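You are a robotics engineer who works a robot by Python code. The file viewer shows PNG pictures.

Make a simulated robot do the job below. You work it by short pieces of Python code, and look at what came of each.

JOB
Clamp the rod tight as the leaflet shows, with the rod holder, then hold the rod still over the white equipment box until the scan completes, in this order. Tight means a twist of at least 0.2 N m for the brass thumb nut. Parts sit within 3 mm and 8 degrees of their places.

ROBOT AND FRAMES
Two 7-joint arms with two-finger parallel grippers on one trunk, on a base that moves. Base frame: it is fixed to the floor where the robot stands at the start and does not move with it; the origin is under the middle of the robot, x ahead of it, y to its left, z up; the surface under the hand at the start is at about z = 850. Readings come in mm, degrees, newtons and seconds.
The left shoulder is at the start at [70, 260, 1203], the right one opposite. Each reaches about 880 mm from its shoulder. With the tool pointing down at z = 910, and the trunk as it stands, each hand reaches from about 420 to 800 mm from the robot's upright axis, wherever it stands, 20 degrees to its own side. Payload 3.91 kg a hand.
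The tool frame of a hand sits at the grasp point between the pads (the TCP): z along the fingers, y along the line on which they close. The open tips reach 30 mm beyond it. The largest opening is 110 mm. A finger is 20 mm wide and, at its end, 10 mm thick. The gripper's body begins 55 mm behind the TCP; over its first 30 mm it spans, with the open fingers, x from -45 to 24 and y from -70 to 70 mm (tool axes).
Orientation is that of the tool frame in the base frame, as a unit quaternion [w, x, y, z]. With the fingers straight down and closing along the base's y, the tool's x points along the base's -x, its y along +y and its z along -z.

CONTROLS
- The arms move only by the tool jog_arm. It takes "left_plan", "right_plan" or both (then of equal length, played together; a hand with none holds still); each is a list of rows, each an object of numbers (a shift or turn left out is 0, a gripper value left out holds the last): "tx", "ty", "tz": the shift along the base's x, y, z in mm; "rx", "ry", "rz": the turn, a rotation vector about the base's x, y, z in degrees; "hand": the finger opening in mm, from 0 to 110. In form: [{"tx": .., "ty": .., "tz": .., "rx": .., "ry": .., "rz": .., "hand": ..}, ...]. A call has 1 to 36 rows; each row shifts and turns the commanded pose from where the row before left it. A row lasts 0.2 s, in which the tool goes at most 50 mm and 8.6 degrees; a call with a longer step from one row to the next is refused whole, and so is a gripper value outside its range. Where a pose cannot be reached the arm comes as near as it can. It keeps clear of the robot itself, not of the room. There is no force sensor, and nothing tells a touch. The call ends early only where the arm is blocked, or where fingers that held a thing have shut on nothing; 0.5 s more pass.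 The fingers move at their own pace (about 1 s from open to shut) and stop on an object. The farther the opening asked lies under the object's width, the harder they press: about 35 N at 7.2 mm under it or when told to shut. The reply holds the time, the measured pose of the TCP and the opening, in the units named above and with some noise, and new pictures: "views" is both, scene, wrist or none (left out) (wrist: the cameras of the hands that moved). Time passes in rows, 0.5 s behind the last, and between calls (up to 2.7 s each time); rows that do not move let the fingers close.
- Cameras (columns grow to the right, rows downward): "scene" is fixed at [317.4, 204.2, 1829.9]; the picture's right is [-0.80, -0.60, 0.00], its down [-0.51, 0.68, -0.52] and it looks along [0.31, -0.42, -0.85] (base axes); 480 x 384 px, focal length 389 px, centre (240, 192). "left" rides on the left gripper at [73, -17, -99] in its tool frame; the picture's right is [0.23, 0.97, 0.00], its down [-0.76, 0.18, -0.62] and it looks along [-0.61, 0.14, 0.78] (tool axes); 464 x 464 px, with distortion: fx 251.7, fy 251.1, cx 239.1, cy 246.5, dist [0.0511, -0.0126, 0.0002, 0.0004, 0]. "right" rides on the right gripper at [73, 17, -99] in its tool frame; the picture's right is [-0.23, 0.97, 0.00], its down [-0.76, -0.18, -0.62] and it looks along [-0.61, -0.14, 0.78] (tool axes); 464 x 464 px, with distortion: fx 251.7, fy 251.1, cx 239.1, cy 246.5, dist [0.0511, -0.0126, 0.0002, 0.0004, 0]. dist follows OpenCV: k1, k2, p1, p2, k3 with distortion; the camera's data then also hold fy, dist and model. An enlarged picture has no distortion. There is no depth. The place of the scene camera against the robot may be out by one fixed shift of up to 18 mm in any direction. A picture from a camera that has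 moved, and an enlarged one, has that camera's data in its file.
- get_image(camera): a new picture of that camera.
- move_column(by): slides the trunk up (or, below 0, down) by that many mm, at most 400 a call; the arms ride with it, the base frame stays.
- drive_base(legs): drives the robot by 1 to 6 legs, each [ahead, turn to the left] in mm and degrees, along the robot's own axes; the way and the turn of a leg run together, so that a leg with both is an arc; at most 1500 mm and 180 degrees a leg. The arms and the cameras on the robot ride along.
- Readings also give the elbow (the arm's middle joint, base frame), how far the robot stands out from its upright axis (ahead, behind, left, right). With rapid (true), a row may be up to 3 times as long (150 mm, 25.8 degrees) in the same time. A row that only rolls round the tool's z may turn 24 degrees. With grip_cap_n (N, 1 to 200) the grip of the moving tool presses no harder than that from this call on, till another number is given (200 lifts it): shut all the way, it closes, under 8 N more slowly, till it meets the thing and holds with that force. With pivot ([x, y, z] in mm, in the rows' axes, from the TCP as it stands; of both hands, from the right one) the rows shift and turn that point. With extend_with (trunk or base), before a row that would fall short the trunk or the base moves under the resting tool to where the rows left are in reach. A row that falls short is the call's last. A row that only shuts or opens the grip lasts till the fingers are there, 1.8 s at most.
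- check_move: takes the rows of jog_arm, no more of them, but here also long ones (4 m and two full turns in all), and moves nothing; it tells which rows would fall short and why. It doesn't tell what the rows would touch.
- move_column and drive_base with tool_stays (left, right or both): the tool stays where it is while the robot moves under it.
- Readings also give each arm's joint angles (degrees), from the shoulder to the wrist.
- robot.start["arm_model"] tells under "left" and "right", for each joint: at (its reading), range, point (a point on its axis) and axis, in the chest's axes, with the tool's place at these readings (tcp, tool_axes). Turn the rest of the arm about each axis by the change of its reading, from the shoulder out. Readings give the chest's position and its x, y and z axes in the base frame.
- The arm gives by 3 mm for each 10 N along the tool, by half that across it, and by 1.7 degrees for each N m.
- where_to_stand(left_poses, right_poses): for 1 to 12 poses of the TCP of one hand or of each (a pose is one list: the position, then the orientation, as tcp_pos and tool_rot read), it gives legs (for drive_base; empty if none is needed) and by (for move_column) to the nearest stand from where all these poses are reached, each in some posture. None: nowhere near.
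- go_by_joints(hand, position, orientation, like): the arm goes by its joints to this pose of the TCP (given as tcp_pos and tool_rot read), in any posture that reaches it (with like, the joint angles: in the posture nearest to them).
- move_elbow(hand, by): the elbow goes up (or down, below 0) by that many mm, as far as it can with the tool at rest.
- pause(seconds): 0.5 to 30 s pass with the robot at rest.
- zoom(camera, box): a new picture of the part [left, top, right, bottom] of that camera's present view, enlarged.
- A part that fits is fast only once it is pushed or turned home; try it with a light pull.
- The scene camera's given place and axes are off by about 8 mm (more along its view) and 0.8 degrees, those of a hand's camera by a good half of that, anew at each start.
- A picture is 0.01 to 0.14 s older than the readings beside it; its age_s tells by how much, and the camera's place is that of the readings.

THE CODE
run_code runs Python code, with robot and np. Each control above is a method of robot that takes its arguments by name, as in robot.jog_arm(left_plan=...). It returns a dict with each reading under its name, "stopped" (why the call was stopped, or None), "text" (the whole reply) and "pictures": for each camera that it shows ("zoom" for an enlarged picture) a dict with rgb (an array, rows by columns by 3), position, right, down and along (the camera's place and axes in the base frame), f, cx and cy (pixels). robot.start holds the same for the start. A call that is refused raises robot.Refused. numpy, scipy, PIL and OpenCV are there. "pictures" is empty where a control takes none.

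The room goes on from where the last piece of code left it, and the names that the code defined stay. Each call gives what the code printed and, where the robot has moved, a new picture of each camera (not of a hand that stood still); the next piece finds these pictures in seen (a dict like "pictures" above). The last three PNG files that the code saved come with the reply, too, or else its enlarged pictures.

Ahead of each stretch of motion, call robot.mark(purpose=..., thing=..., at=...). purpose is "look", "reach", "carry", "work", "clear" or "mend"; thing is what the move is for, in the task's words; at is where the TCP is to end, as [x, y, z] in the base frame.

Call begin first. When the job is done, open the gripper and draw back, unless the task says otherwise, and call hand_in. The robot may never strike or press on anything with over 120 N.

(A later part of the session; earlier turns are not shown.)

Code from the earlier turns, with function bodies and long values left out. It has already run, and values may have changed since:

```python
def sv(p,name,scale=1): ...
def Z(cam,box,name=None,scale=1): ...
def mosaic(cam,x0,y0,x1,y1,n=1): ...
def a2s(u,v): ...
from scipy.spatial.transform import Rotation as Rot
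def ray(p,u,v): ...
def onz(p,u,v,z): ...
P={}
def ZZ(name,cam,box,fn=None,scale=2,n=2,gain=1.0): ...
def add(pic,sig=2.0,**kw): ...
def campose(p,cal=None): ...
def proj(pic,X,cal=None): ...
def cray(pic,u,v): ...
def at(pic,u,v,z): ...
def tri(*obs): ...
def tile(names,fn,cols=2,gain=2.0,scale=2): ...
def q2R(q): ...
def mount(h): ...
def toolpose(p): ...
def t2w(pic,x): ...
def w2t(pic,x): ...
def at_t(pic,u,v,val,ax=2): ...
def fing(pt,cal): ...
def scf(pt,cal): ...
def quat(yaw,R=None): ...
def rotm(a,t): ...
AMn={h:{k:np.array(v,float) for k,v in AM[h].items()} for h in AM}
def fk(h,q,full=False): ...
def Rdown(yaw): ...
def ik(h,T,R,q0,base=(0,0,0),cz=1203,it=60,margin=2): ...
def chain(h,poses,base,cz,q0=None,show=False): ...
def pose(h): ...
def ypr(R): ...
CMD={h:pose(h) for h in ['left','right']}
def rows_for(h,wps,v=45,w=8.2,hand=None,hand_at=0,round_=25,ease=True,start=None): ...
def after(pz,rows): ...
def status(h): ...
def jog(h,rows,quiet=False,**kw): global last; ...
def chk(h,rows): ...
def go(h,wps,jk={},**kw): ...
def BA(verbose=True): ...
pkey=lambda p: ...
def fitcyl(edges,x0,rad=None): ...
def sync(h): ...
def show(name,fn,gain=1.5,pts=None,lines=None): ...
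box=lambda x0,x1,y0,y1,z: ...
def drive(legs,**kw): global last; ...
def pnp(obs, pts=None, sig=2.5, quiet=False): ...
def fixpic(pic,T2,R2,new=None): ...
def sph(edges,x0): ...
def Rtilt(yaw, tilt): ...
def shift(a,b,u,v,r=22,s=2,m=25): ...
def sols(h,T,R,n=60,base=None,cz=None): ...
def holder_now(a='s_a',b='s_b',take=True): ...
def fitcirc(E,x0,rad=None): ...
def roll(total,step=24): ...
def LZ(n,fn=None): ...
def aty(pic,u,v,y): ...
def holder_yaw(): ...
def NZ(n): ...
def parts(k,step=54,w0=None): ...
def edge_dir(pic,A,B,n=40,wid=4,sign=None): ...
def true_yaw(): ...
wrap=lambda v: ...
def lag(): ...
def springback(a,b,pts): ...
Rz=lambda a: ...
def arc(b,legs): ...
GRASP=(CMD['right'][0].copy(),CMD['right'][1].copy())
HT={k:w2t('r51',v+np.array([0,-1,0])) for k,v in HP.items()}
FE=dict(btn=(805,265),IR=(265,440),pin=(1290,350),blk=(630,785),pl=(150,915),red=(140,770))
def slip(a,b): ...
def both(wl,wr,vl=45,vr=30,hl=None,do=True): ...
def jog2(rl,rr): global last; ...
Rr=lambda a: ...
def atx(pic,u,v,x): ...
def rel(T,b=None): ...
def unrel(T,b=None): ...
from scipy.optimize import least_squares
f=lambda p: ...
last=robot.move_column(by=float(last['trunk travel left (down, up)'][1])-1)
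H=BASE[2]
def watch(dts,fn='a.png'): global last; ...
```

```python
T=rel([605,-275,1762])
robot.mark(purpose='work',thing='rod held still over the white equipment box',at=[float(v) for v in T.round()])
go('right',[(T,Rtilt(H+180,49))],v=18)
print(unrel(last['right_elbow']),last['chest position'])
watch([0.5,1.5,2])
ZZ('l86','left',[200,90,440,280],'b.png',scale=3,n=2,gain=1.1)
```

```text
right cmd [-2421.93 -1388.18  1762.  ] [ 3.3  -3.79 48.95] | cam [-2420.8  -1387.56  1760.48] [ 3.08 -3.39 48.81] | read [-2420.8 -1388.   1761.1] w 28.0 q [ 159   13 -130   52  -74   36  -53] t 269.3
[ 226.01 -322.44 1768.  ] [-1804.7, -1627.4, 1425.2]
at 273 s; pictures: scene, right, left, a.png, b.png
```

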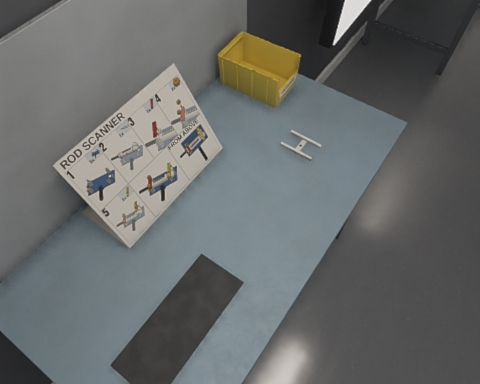

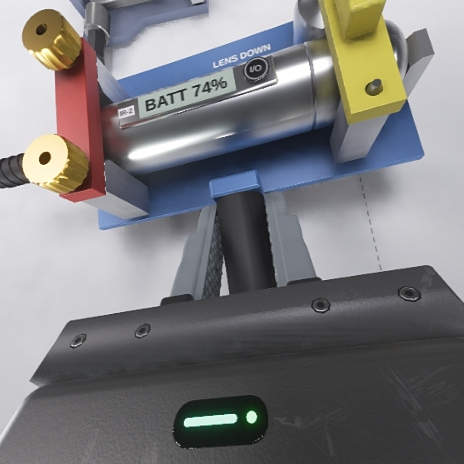

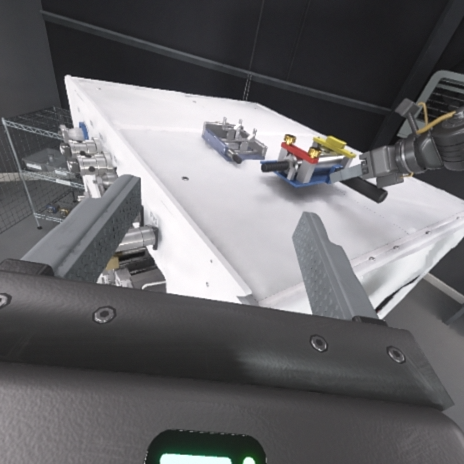

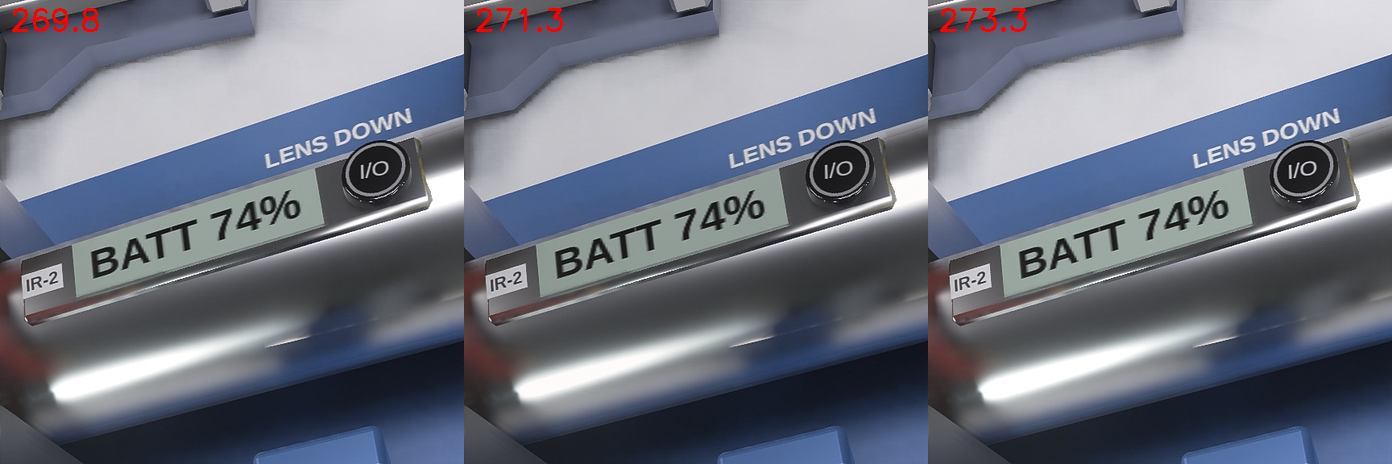

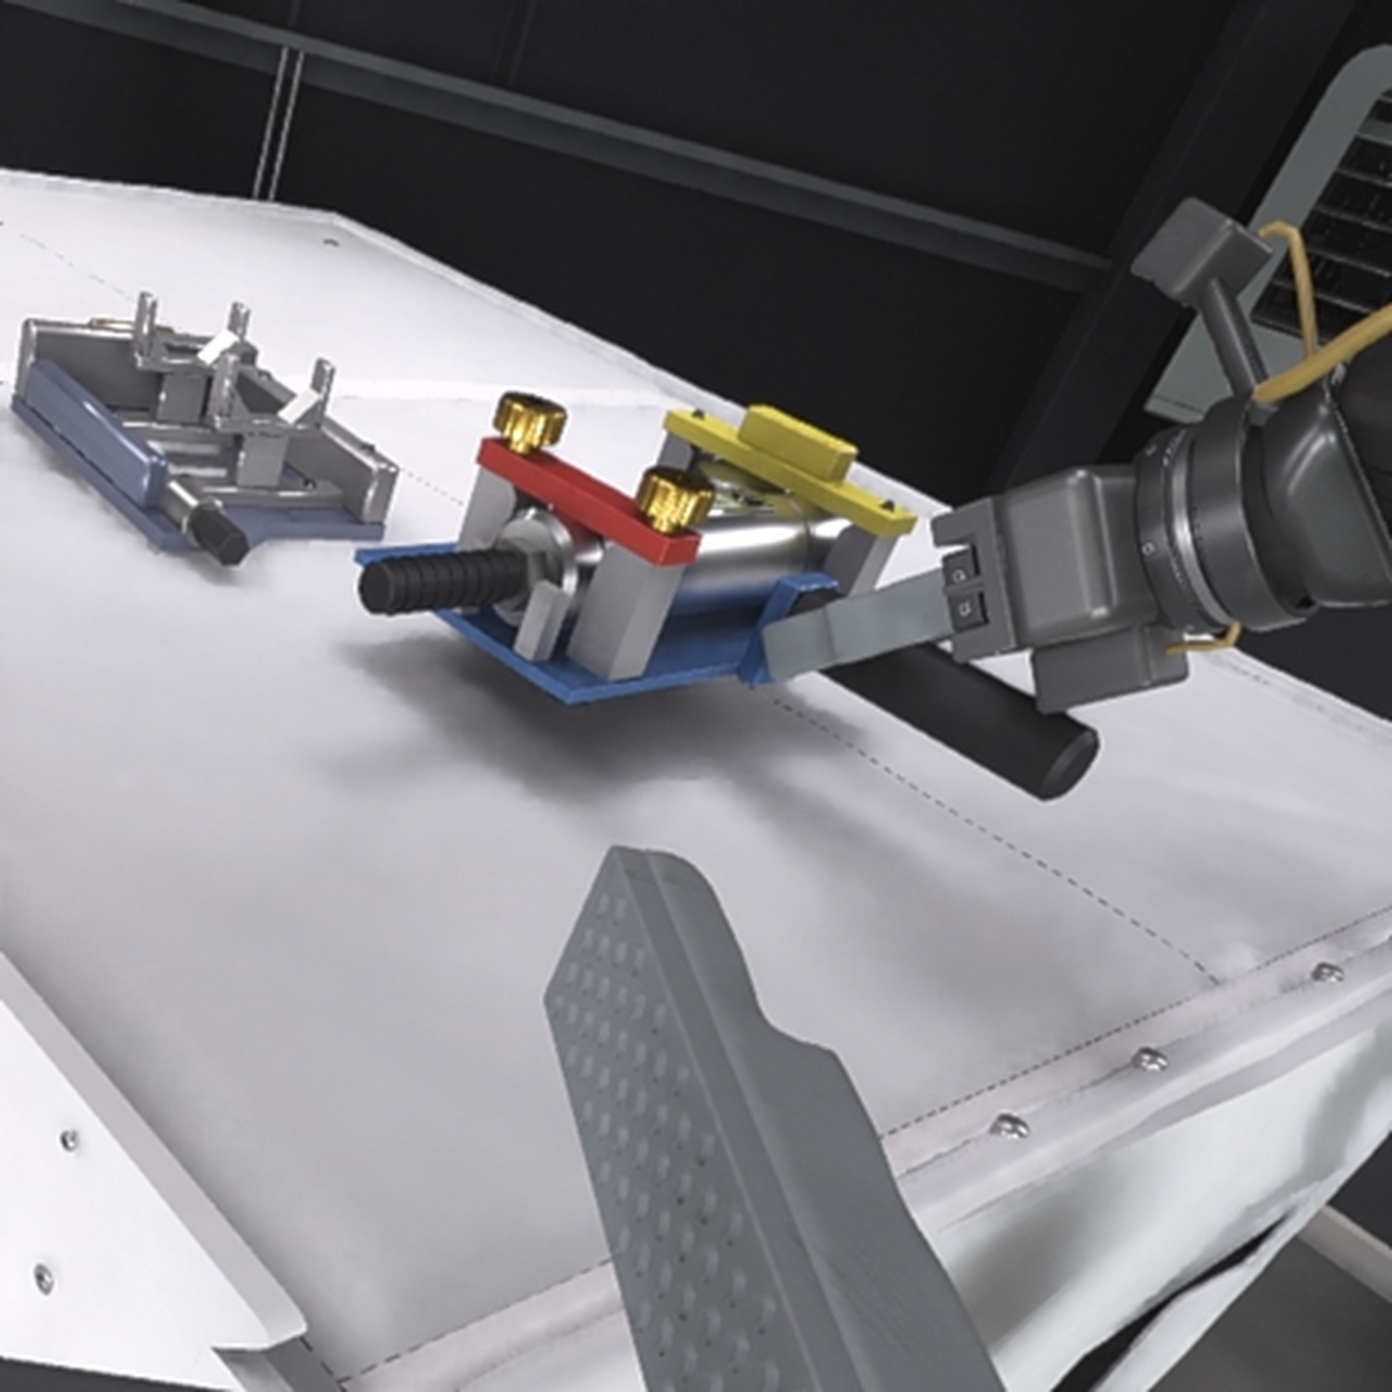

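```python
from scipy.optimize import minimize
lens_t=HT['hole']; up_t=Rtilt(180,49).T@[0,0,1]
lo,hi=AMn['right']['range'].T.copy();lo[6]=-170;hi[6]=170
def LU(q):
    t,r=fk('right',q)[:2];return t+r@lens_t+[0,0,1427],r@up_t,t+[0,0,1427],r
q0=np.array(last['right_joint angles'])
for xm,tl in [(520,1),(600,1),(680,1),(520,12),(600,12),(680,12),(750,12)]:
    s=minimize(lambda q:-LU(q)[0][2]+0.001*np.sum((q-q0)**2),q0,method='SLSQP',bounds=list(zip(lo+4,hi-4)),constraints=[{'type':'ineq','fun':lambda q:LU(q)[0][0]-xm},{'type':'ineq','fun':lambda q:(np.sin(np.radians(tl))**2-np.sum(LU(q)[1][:2]**2))*1000}],options=dict(maxiter=300))
    L,U,T,R=LU(s.x);print(xm,tl,s.success,L.round(),U.round(2),T.round(),np.degrees(np.arctan2(R[1,2],R[0,2])).round(),s.x.round())
```

```text
520 1 True [ 520. -111. 1935.] [-0.02 -0.01  1.  ] [ 384. -143. 1964.] 43.0 [ 166.    1. -143.   10.    2.  110.  -10.]
600 1 True [ 600.  -93. 1901.] [-0.01 -0.01  1.  ] [ 465. -130. 1930.] 46.0 [ 159.    1. -143.   12.    3.  103.  -15.]
680 1 True [ 680.  -74. 1851.] [-0.01 -0.01  1.  ] [ 547. -118. 1880.] 49.0 [ 151.    1. -143.   13.   -0.   96.  -24.]
520 12 True [ 520. -108. 1995.] [-0.18 -0.1   0.98] [ 382. -145. 1997.] 43.0 [ 166.    2. -141.    6.    0.  104.  -15.]
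600 12 True [ 600.  -92. 1966.] [-0.18 -0.11  0.98] [ 462. -127. 1969.] 42.0 [ 163.    1. -143.   14.   -7.   92.  -24.]
680 12 True [ 680.  -93. 1925.] [-0.18 -0.11  0.98] [ 541. -123. 1928.] 41.0 [ 157.    1. -143.   17.  -16.   84.  -34.]
750 12 True [ 750. -122. 1880.] [-0.19 -0.09  0.98] [ 608. -137. 1883.] 35.0 [ 153.    1. -143.   20.  -27.   74.  -44.]
at 273 s; pictures: none, as the robot has not moved
```

```python
for xm,ym,tl in [(600,-200,1),(660,-200,1),(600,-280,1),(600,-200,6),(660,-220,6)]:
    s=minimize(lambda q:-LU(q)[0][2]+0.002*np.sum((q-q0)**2),q0,method='SLSQP',bounds=list(zip(lo+[4,4,4,18,4,4,4],hi-4)),constraints=[{'type':'ineq','fun':lambda q:LU(q)[0][0]-xm},{'type':'ineq','fun':lambda q:ym-LU(q)[0][1]},{'type':'ineq','fun':lambda q:(np.sin(np.radians(tl))**2-np.sum(LU(q)[1][:2]**2))*1000}],options=dict(maxiter=300))
    L,U,T,R=LU(s.x);print(xm,tl,s.success,L.round(),U.round(2),T.round(),np.degrees(np.arctan2(R[1,2],R[0,2])).round(),s.x.round())
for wps in [[([545,-235,1845],205,49)],[([545,-235,1845],205,49),([465,-215,1905],210,50)]]:
    rr=rows_for('right',[(rel(T),Rtilt(H+y,t)) for T,y,t in wps],v=22,w=5);print(wps,len(rr),chk('right',rr))
```

```text
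600 1 True [ 650. -200. 1828.] [-0.02 -0.01  1.  ] [ 511. -190. 1857.] 26.0 [ 166.    3. -143.   35.  -68.   75.  -70.]
660 1 True [ 660. -200. 1827.] [-0.02 -0.01  1.  ] [ 520. -190. 1856.] 26.0 [ 166.    4. -143.   38.  -62.   73.  -64.]
600 1 True [ 647. -280. 1818.] [-0.02 -0.    1.  ] [ 513. -238. 1847.] 13.0 [ 166.    4. -143.   34.  -80.   65.  -73.]
600 6 True [ 652. -200. 1868.] [-0.1  -0.04  0.99] [ 511. -202. 1886.] 30.0 [ 166.    5. -143.   32.  -60.   77.  -67.]
660 6 True [ 660. -220. 1863.] [-0.1  -0.03  0.99] [ 519. -208. 1881.] 25.0 [ 166.    5. -143.   33.  -63.   72.  -66.]
CHECK right hand would fall short: row 6 (row 6: joint 3 at its end (1 is at the shoulder); short by 11.0 mm and 2.0 degrees; another posture of the arm reaches the last pose; with extend_with the robot looks for a place from which the rows are in reach)
[([545, -235, 1845], 205, 49)] 6 False
CHECK right hand would fall short: row 6, 7, 8, 9, 10 (row 6: joint 3 at its end (1 is at the shoulder); short by 10.0 mm and 2.0 degrees; another posture of the arm reaches the last pose; with extend_with the robot looks for a place from which the rows are in reach)
[([545, -235, 1845], 205, 49), ([465, -215, 1905], 210, 50)] 11 False
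at 273 s; pictures: scene
```

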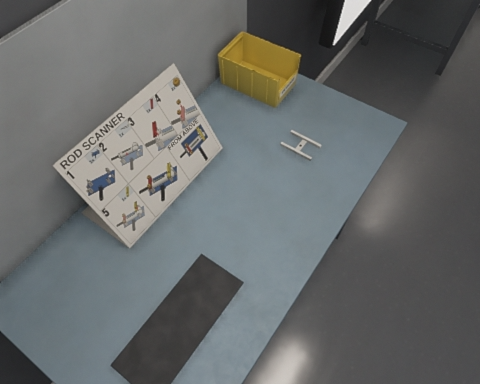

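```python
watch([3,4,4])
for wps in [[([535,-190,1850],210,52)],[([535,-190,1850],210,52),([515,-150,1890],218,53)],[([535,-190,1850],210,52),([500,-135,1915],222,54)],[([535,-190,1850],210,52),([450,-135,1945],222,54)]]:
    rr=rows_for('right',[(rel(T),Rtilt(H+y,t)) for T,y,t in wps],v=22,w=5);print(wps,len(rr),chk('right',rr))
```

```text
[([535, -190, 1850], 210, 52)] 8 True
[([535, -190, 1850], 210, 52), ([515, -150, 1890], 218, 53)] 11 True
[([535, -190, 1850], 210, 52), ([500, -135, 1915], 222, 54)] 12 True
[([535, -190, 1850], 210, 52), ([450, -135, 1945], 222, 54)] 14 True
at 284 s; pictures: scene, a.png
```

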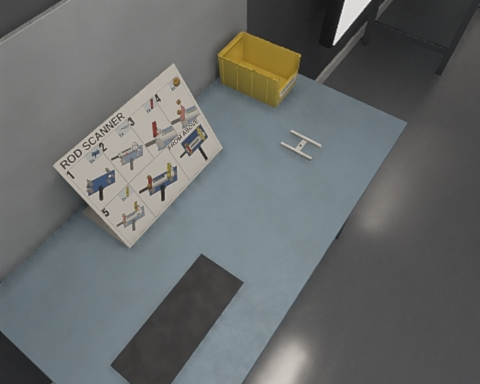

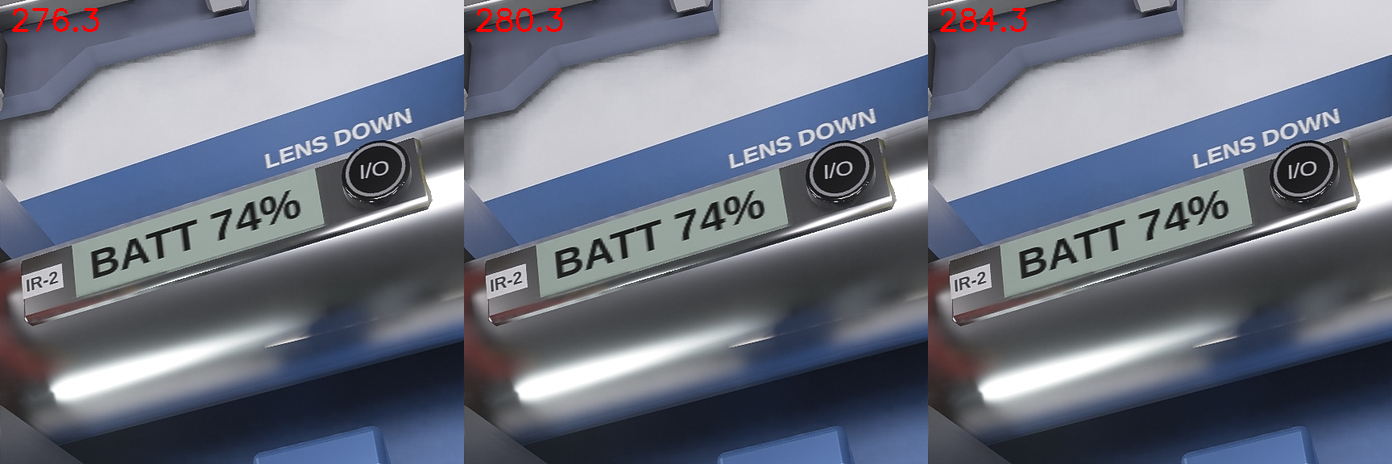

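```python
T=rel([530,-180,1862])
robot.mark(purpose='work',thing='rod held still over the white equipment box',at=[float(v) for v in T.round()])
go('right',[(T,Rtilt(H+212,52))],v=22,w=5)
print(unrel(last['right_elbow']),last['chest position'])
watch([0.5,1.5,2])
print('lens',unrel(t2w('w',HT['hole'])))
ZZ('l87','left',[150,0,464,280],'b.png',scale=3,n=2,gain=1.1)
```

```text
right cmd [-2341.58 -1478.71  1862.  ] [ 35.3  -36.49  46.25] | cam [-2342.28 -1479.46  1860.39] [ 35.12 -36.03  46.22] | read [-2341.4 -1479.9  1859.4] w 28.0 q [ 164    5 -141   35  -59   75  -65] t 288.0
[ 196.58 -273.47 1787.5 ] [-1802.9, -1627.0, 1425.3]
lens [ 671.55 -175.22 1835.15]
at 292 s; pictures: scene, right, left, a.png, b.png
```

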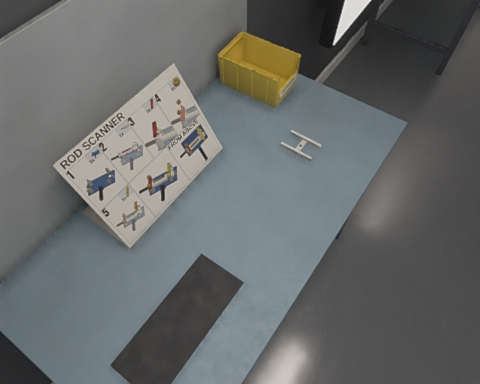

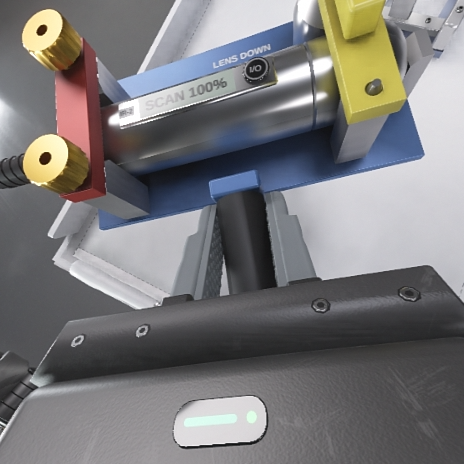

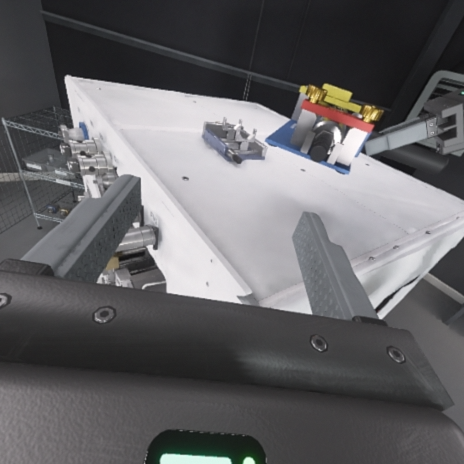

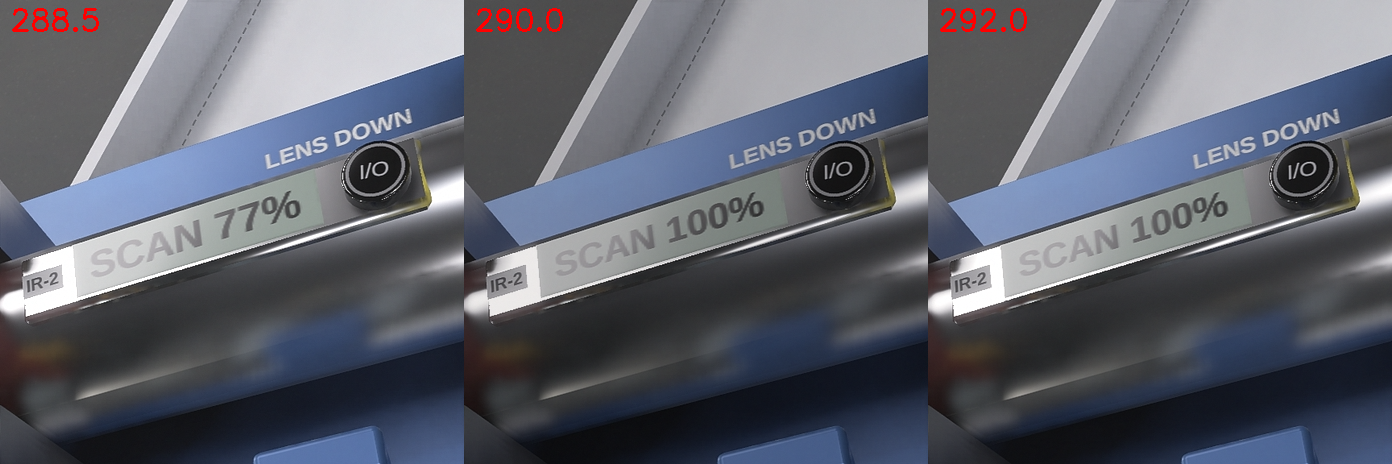

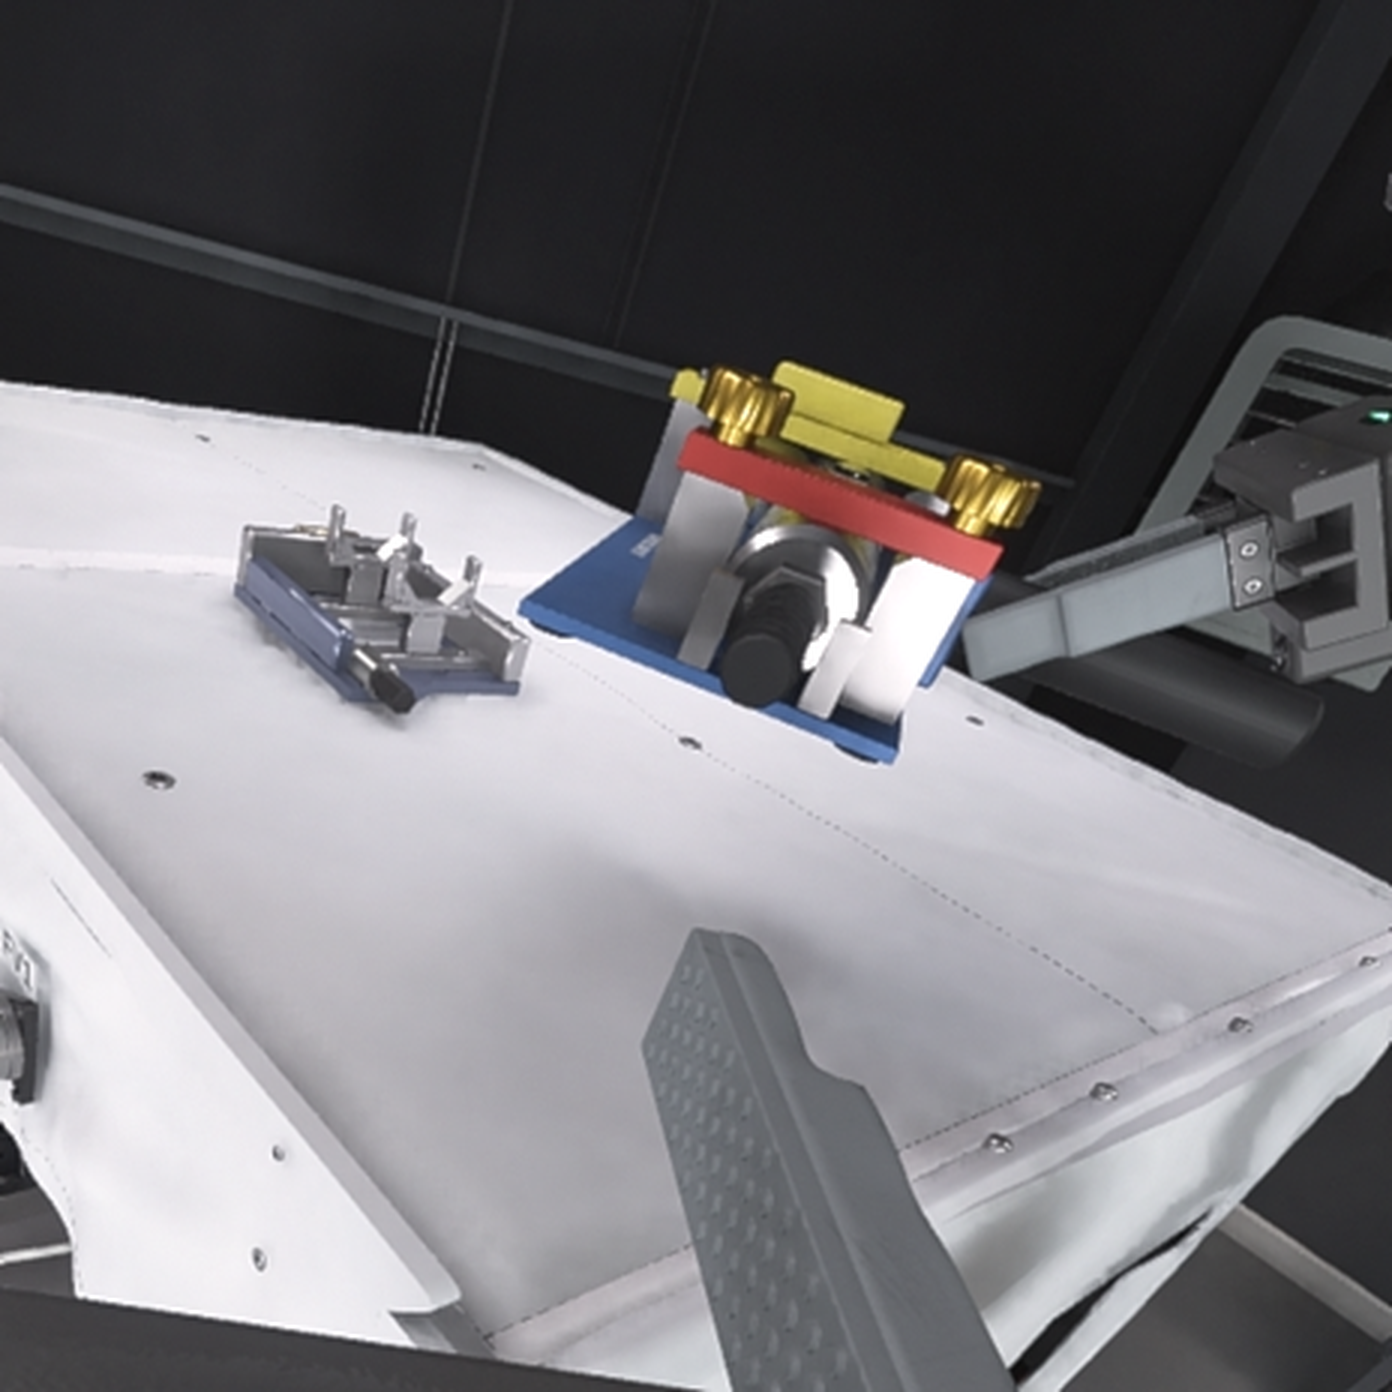

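```python
robot.mark(purpose='carry',thing='rod holder with the rod, back to its bench',at=[560,-256,888])
drive([[-520,0]])
BASE=tuple(last['robot x, y, heading']);H=BASE[2]
ZZ('r64','right',[100,20,300,160],'b.png',scale=2,n=1)
rl,rr,t=both([(rel([520,270,1550]),Rtilt(H+160,96)),(rel([540,297,1270]),Rtilt(H+172,98))],[(rel([560,-180,1640]),Rtilt(H+188,49)),(rel([565,-170,1450]),Rtilt(H+180,49)),(rel([570,-100,1150]),Rtilt(H+176,49))],vl=38,vr=38)
if 'short' not in t:
    jog2(rl,rr)
    ZZ('r65','right',[60,0,400,340],'a.png',scale=3,n=2);slip('r51','r65')
```

```text
stopped None [-1289.9, -1597.3, -176.6] 295.7 scene at [ 317.4  204.2 1829.9]
20 every row is in reach
left cmd [-1811.34 -1925.8   1270.  ] [ -4.6  150.29  98.03] | cam [-1814.28 -1927.83  1270.82] [ -4.67 149.94  98.01] | read [-1815.4 -1928.1  1269.3] w 90.3 q [  34   57  -73  131   59  -32 -153] t 301.1
right cmd [-1864.83 -1531.28  1150.  ] [-0.6   0.69 49.  ] | cam [-1864.68 -1527.94  1148.38] [-0.36  0.5  48.82] | read [-1864.  -1528.9  1147.9] w 28.0 q [ 104    1 -129  113  -72  -46   31] t 301.1
[600.0, 284.0, 633.0, 331.0] [-1460.8, -2172.1, 1236.8] [-1745.2, -1383.7, 1497.1] [-1291.0, -1597.6, 1426.3]
{'btn': (np.float64(-9.0), np.float64(10.5)), 'IR': (np.float64(-27.75), np.float64(57.75)), 'pin': (np.float64(-10.5), np.float64(-6.0)), 'blk': (np.float64(1.5), np.float64(8.25)), 'pl': (np.float64(-14.25), np.float64(58.5)), 'red': (np.float64(10.5), np.float64(9.75))}
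at 301 s; pictures: scene, right, left, b.png, a.png
```

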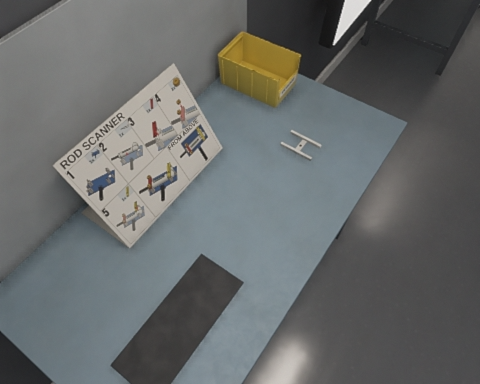

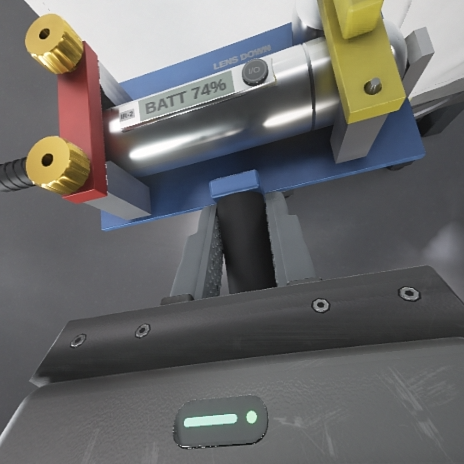

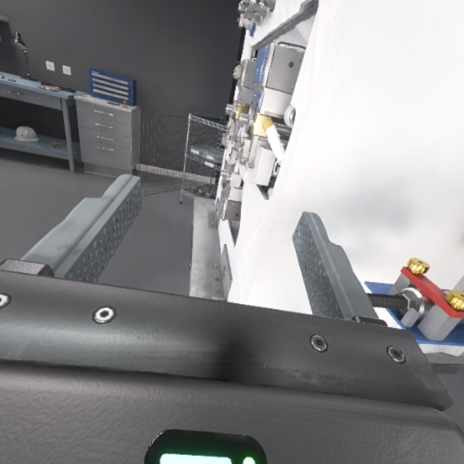

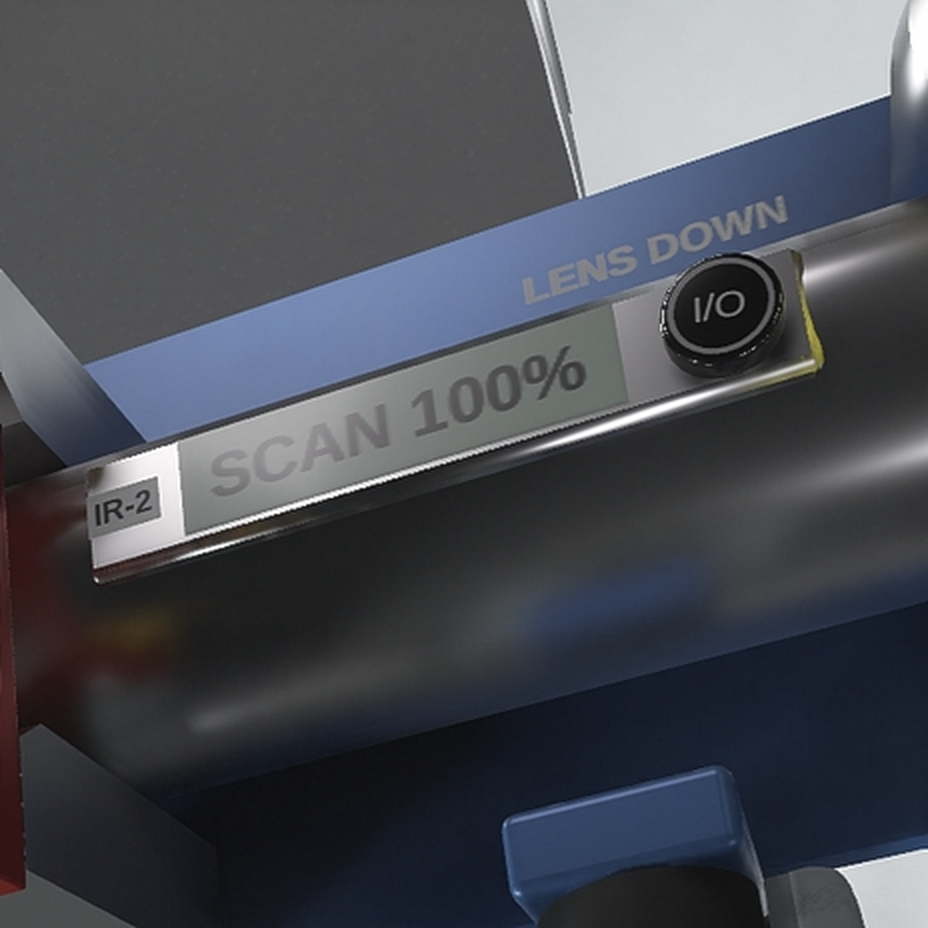

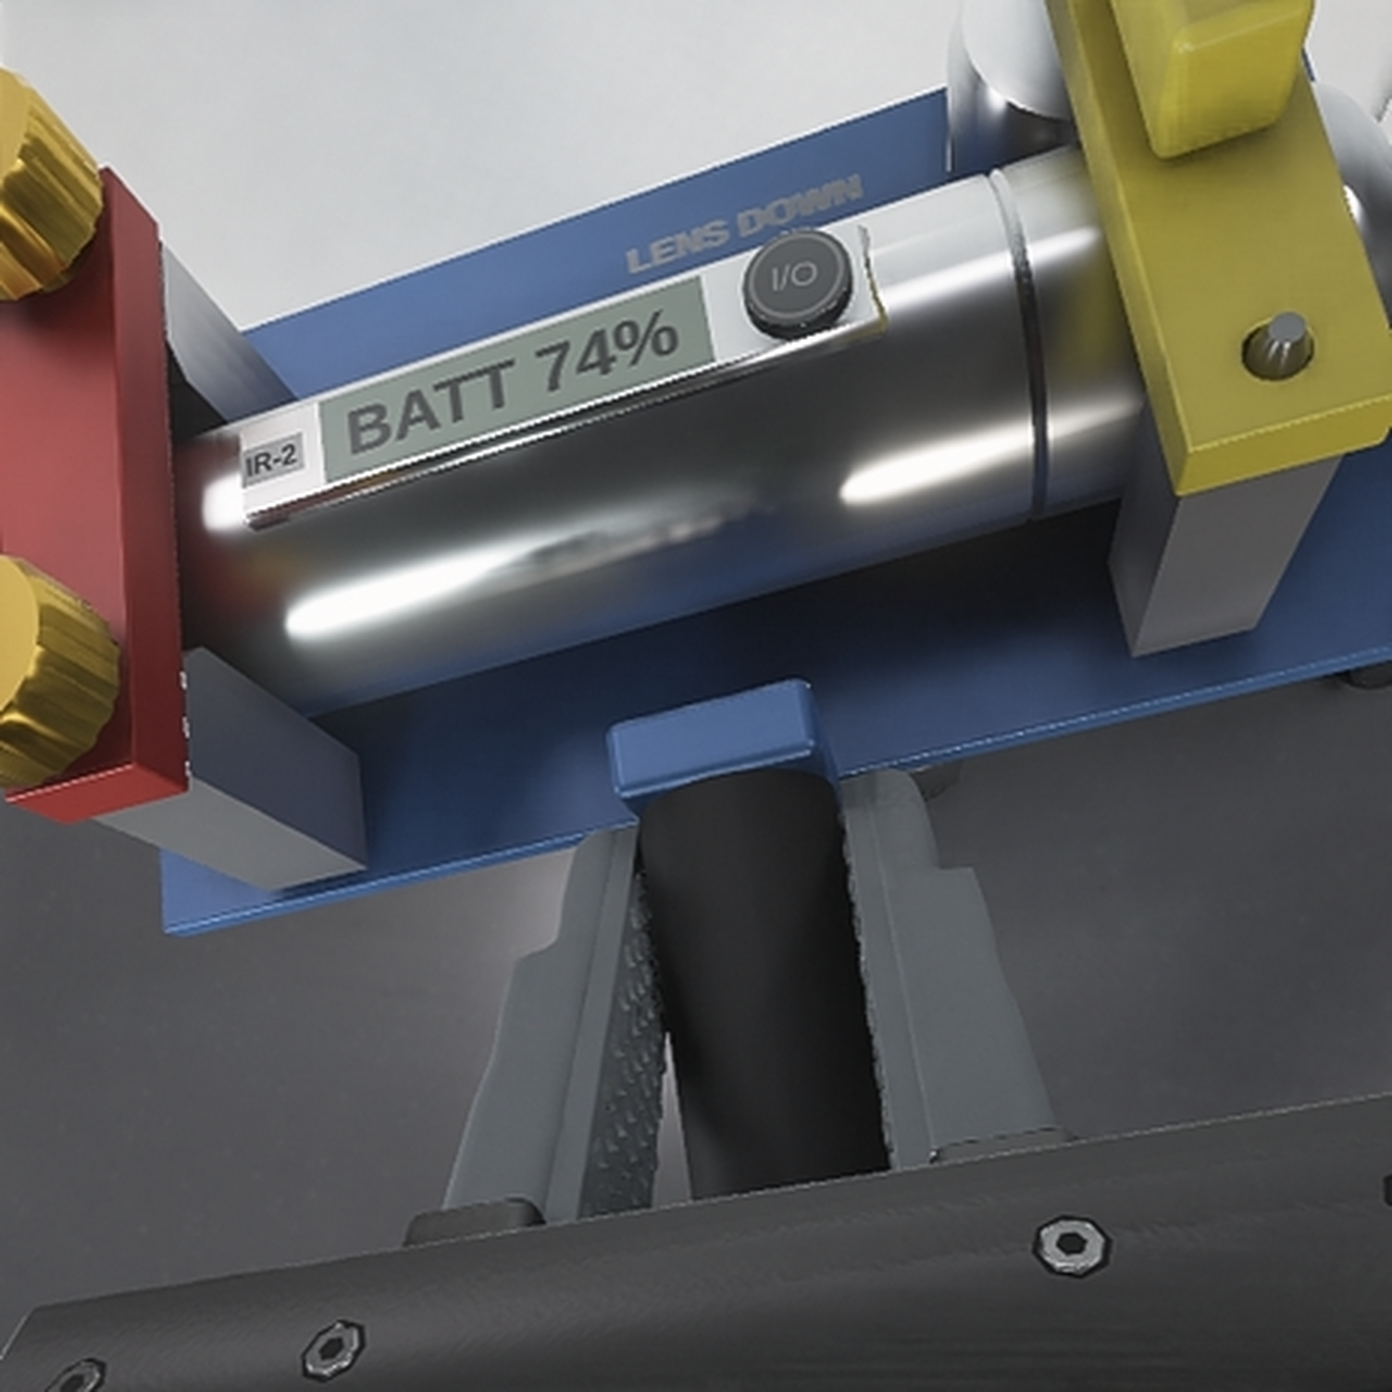

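```python
last=robot.move_column(by=-145.0); sync('left');sync('right');print(last['stopped'],last['chest position'])
b=(BASE[0],BASE[1],BASE[2]+360)
f=lambda p:np.array(arc(b,[[-60,p[0]],[p[1],0],[800,p[2]]]))-[-30,-275,8]
s=least_squares(f,[-125,1000,-45]);p=s.x;print(p,s.fun)
drive([[-60,float(p[0])],[float(p[1]),0],[800,float(p[2])]])
BASE=tuple(last['robot x, y, heading']);H=BASE[2];status('right');status('left')
ZZ('r66','right',[0,0,464,300],'a.png',scale=3,n=3,gain=1.2)
ZZ('s37','scene',[170,130,330,258],'b.png',scale=3,n=3,gain=1.3)
```

```text
None [-1290.5, -1597.7, 1279.5]
[-125.28 1108.84  -50.12] [-0. -0. -0.]
stopped None [-12.7, -312.2, 7.6] 318.7 scene at [ 317.4  204.2 1829.9]
right cmd [ 565.16 -336.57 1004.14] [-176.67    3.85  -48.83] | cam [ 565.16 -336.57 1004.14] [-176.67    3.85  -48.83] | read [ 564.4 -336.  1003.8] w 28.0 q [ 104    1 -129  113  -72  -46   31] t 318.7
left cmd [ 489.17   57.87 1126.42] [ 179.39 -175.68  -98.  ] | cam [ 489.17   57.87 1126.42] [ 179.39 -175.68  -98.  ] | read [ 486.7   59.  1124.2] w 90.3 q [  34   57  -74  131   59  -32 -153] t 318.7
at 319 s; pictures: scene, right, left, a.png, b.png
```

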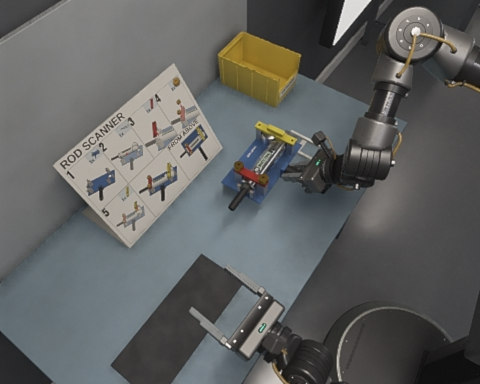

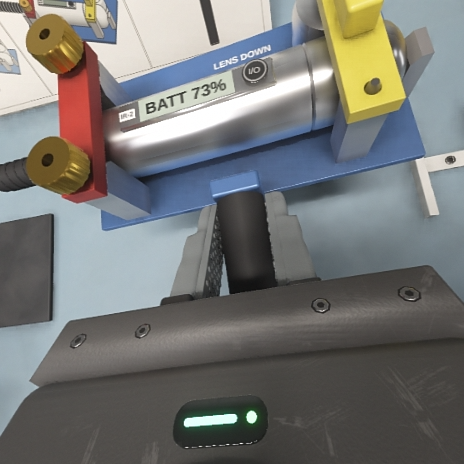

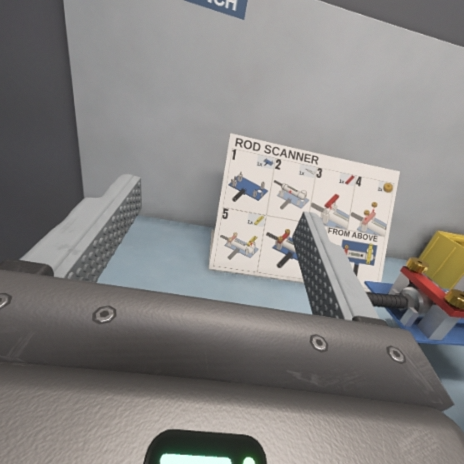

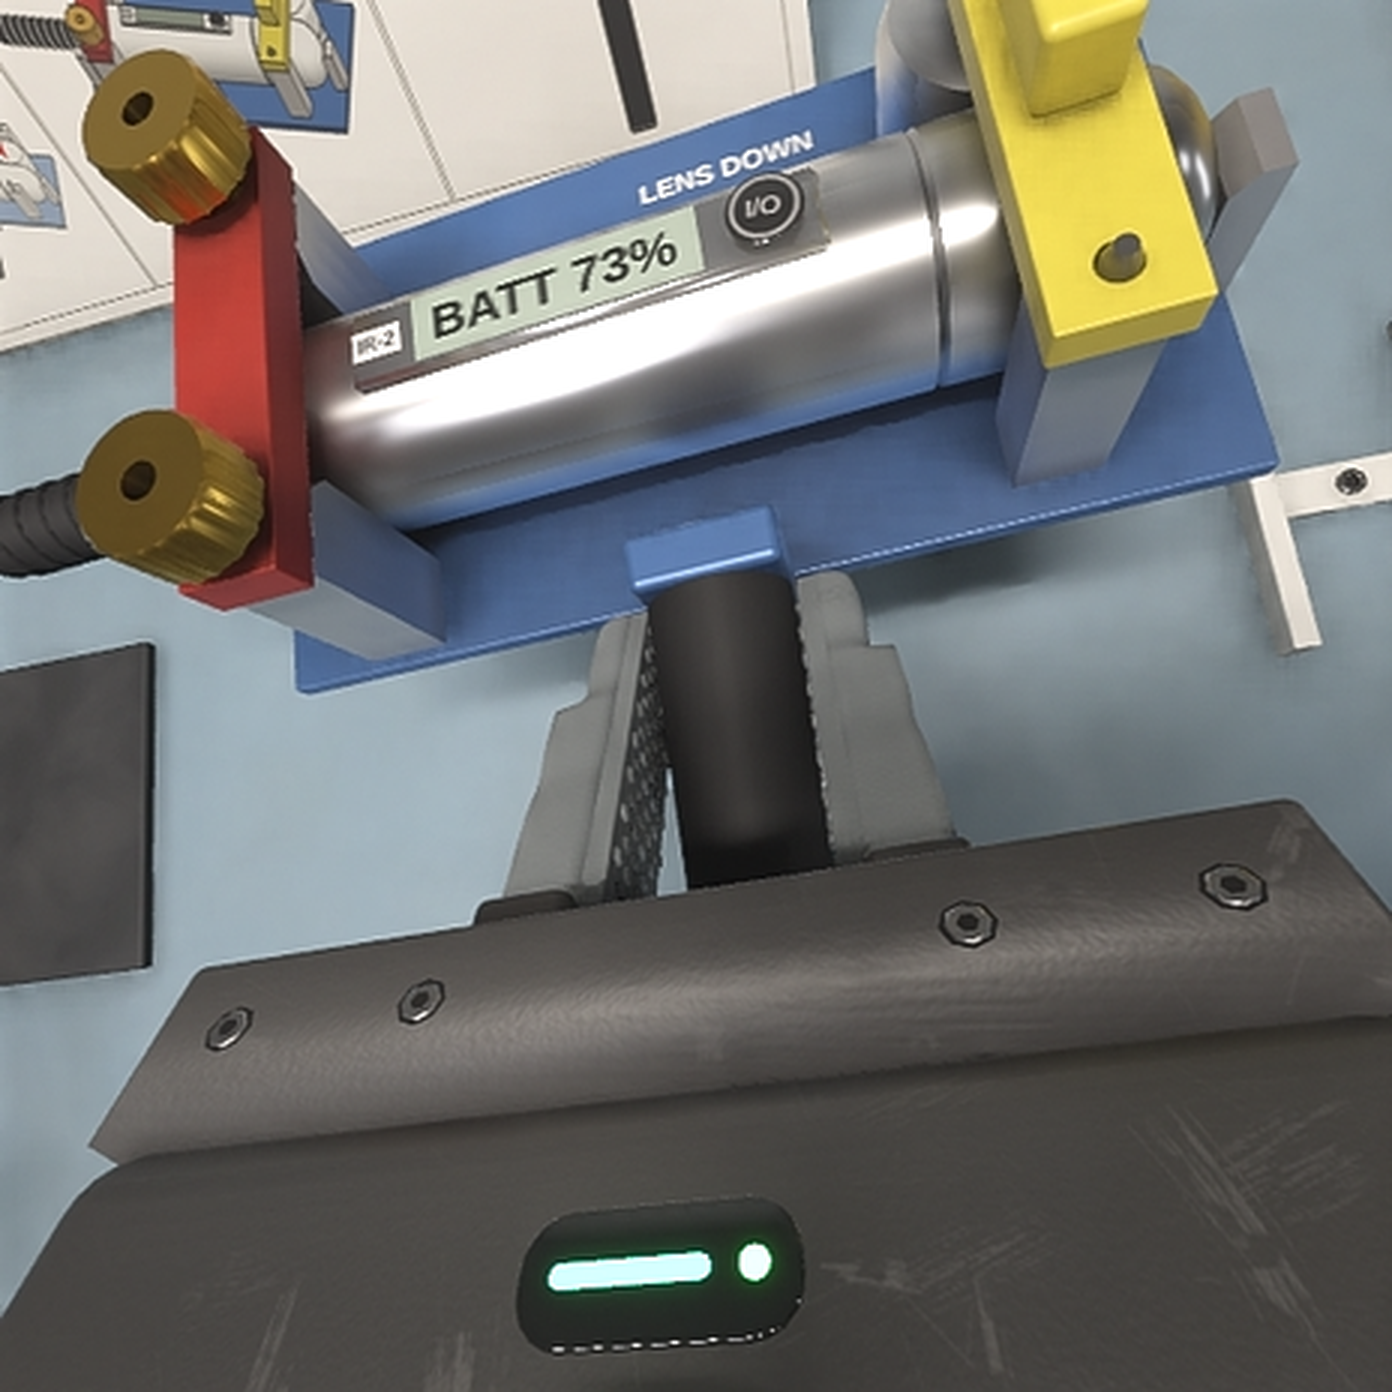

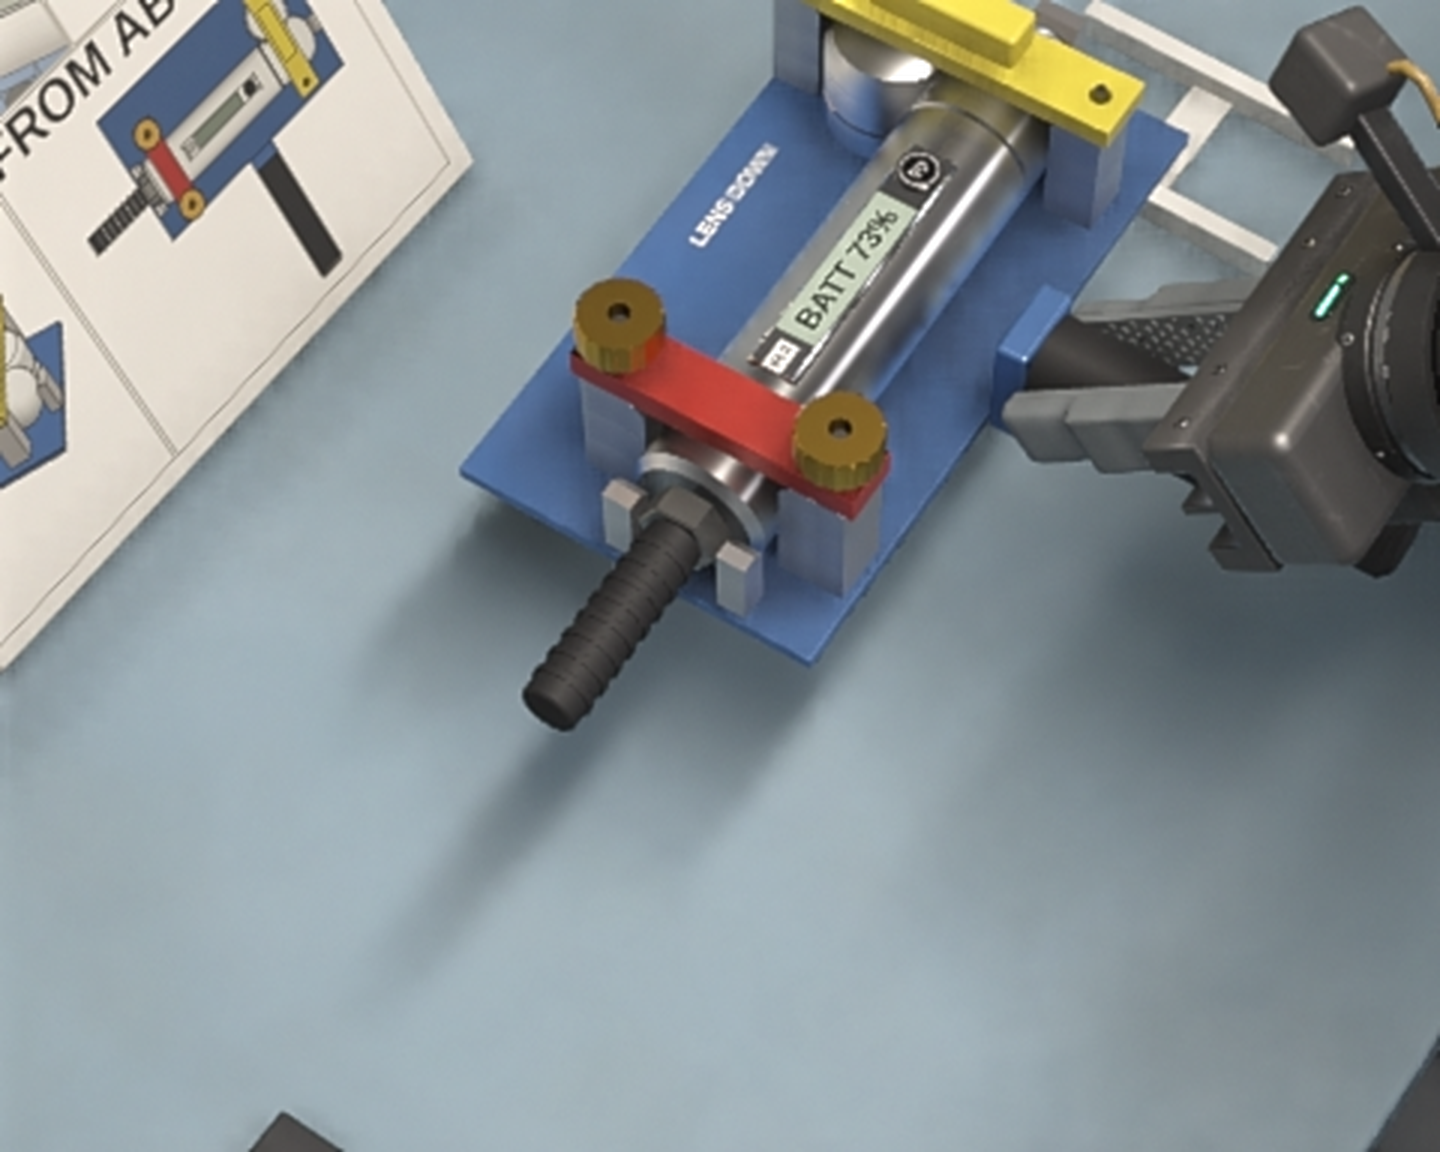

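```python
ZZ('r67','right',[60,0,400,340],scale=3,n=3);slip('r51','r67')
zs=dict(btn=905,IR=902,pin=909,blk=893,pl=857,red=909)
obs=[]
for k,(u,v) in FE.items():
    d,c=shift('r51','r67',u,v,13,3,12)
    if c>0.85: obs.append((w2t('r51',at('r51',u,v,zs[k])),np.array([u,v])+d)); print(k,d,c)
g=np.array([0,0,12.])
def res(p):
    Rm=Rot.from_rotvec(p[:3],degrees=True).as_matrix()
    return np.r_[np.concatenate([proj('r67',t2w('r67',Rm@(x-g)+g+p[3:]))-uv for x,uv in obs]),p[3:]*2]
s=least_squares(res,np.zeros(6));print(s.x,np.abs(s.fun).max())
Rg=toolpose('r51')[1];print('slip in world axes',Rg@s.x[:3],Rg@s.x[3:])
Rs=Rot.from_rotvec(s.x[:3],degrees=True).as_matrix()
Rt=GRASP[1]@Rs.T;Tt=GRASP[0]+GRASP[1]@g-Rt@(g+s.x[3:]);print(Tt,ypr(Rt))
# odometry check against the fixed camera
Xq=t2w('r67',Rs@(HT['qN']-g)+g+s.x[3:]);print(Xq,at('s37',1101,91,Xq[2]))
rows=rows_for('right',[(Tt+[0,-8,50],Rt),(Tt+[0,0,10],Rt)],v=25)+[{'tz':-4},{'tz':-3.5},{'tz':-3}]
print(len(rows),chk('right',rows))
```

```text
{'btn': (np.float64(-9.0), np.float64(11.25)), 'IR': (np.float64(8.25), np.float64(21.0)), 'pin': (np.float64(-10.5), np.float64(-6.75)), 'blk': (np.float64(0.75), np.float64(2.25)), 'pl': (np.float64(20.25), np.float64(6.0)), 'red': (np.float64(12.0), np.float64(8.25))}
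btn [-9.   11.25] 0.92
IR [ 8.25 21.  ] 0.94
pin [-10.5   -6.75] 0.98
blk [0.75 2.25] 0.96
pl [20.25  6.  ] 0.96
red [12.    8.25] 0.99
[-0.96 -1.02 -1.35 -0.57 -0.16  0.61] 3.1394651710779726
slip in world axes [-1.67  0.99  0.18] [ 0.07  0.17 -0.83]
[ 559.77 -256.19  888.66] [-179.05    2.79  -50.02]
[ 621.32 -402.4  1027.4 ] [ 619.75 -401.51 1027.4 ]
10 True
at 319 s; pictures: scene, 1005_zoom.png, 1006_zoom.png, 1007_zoom.png
```

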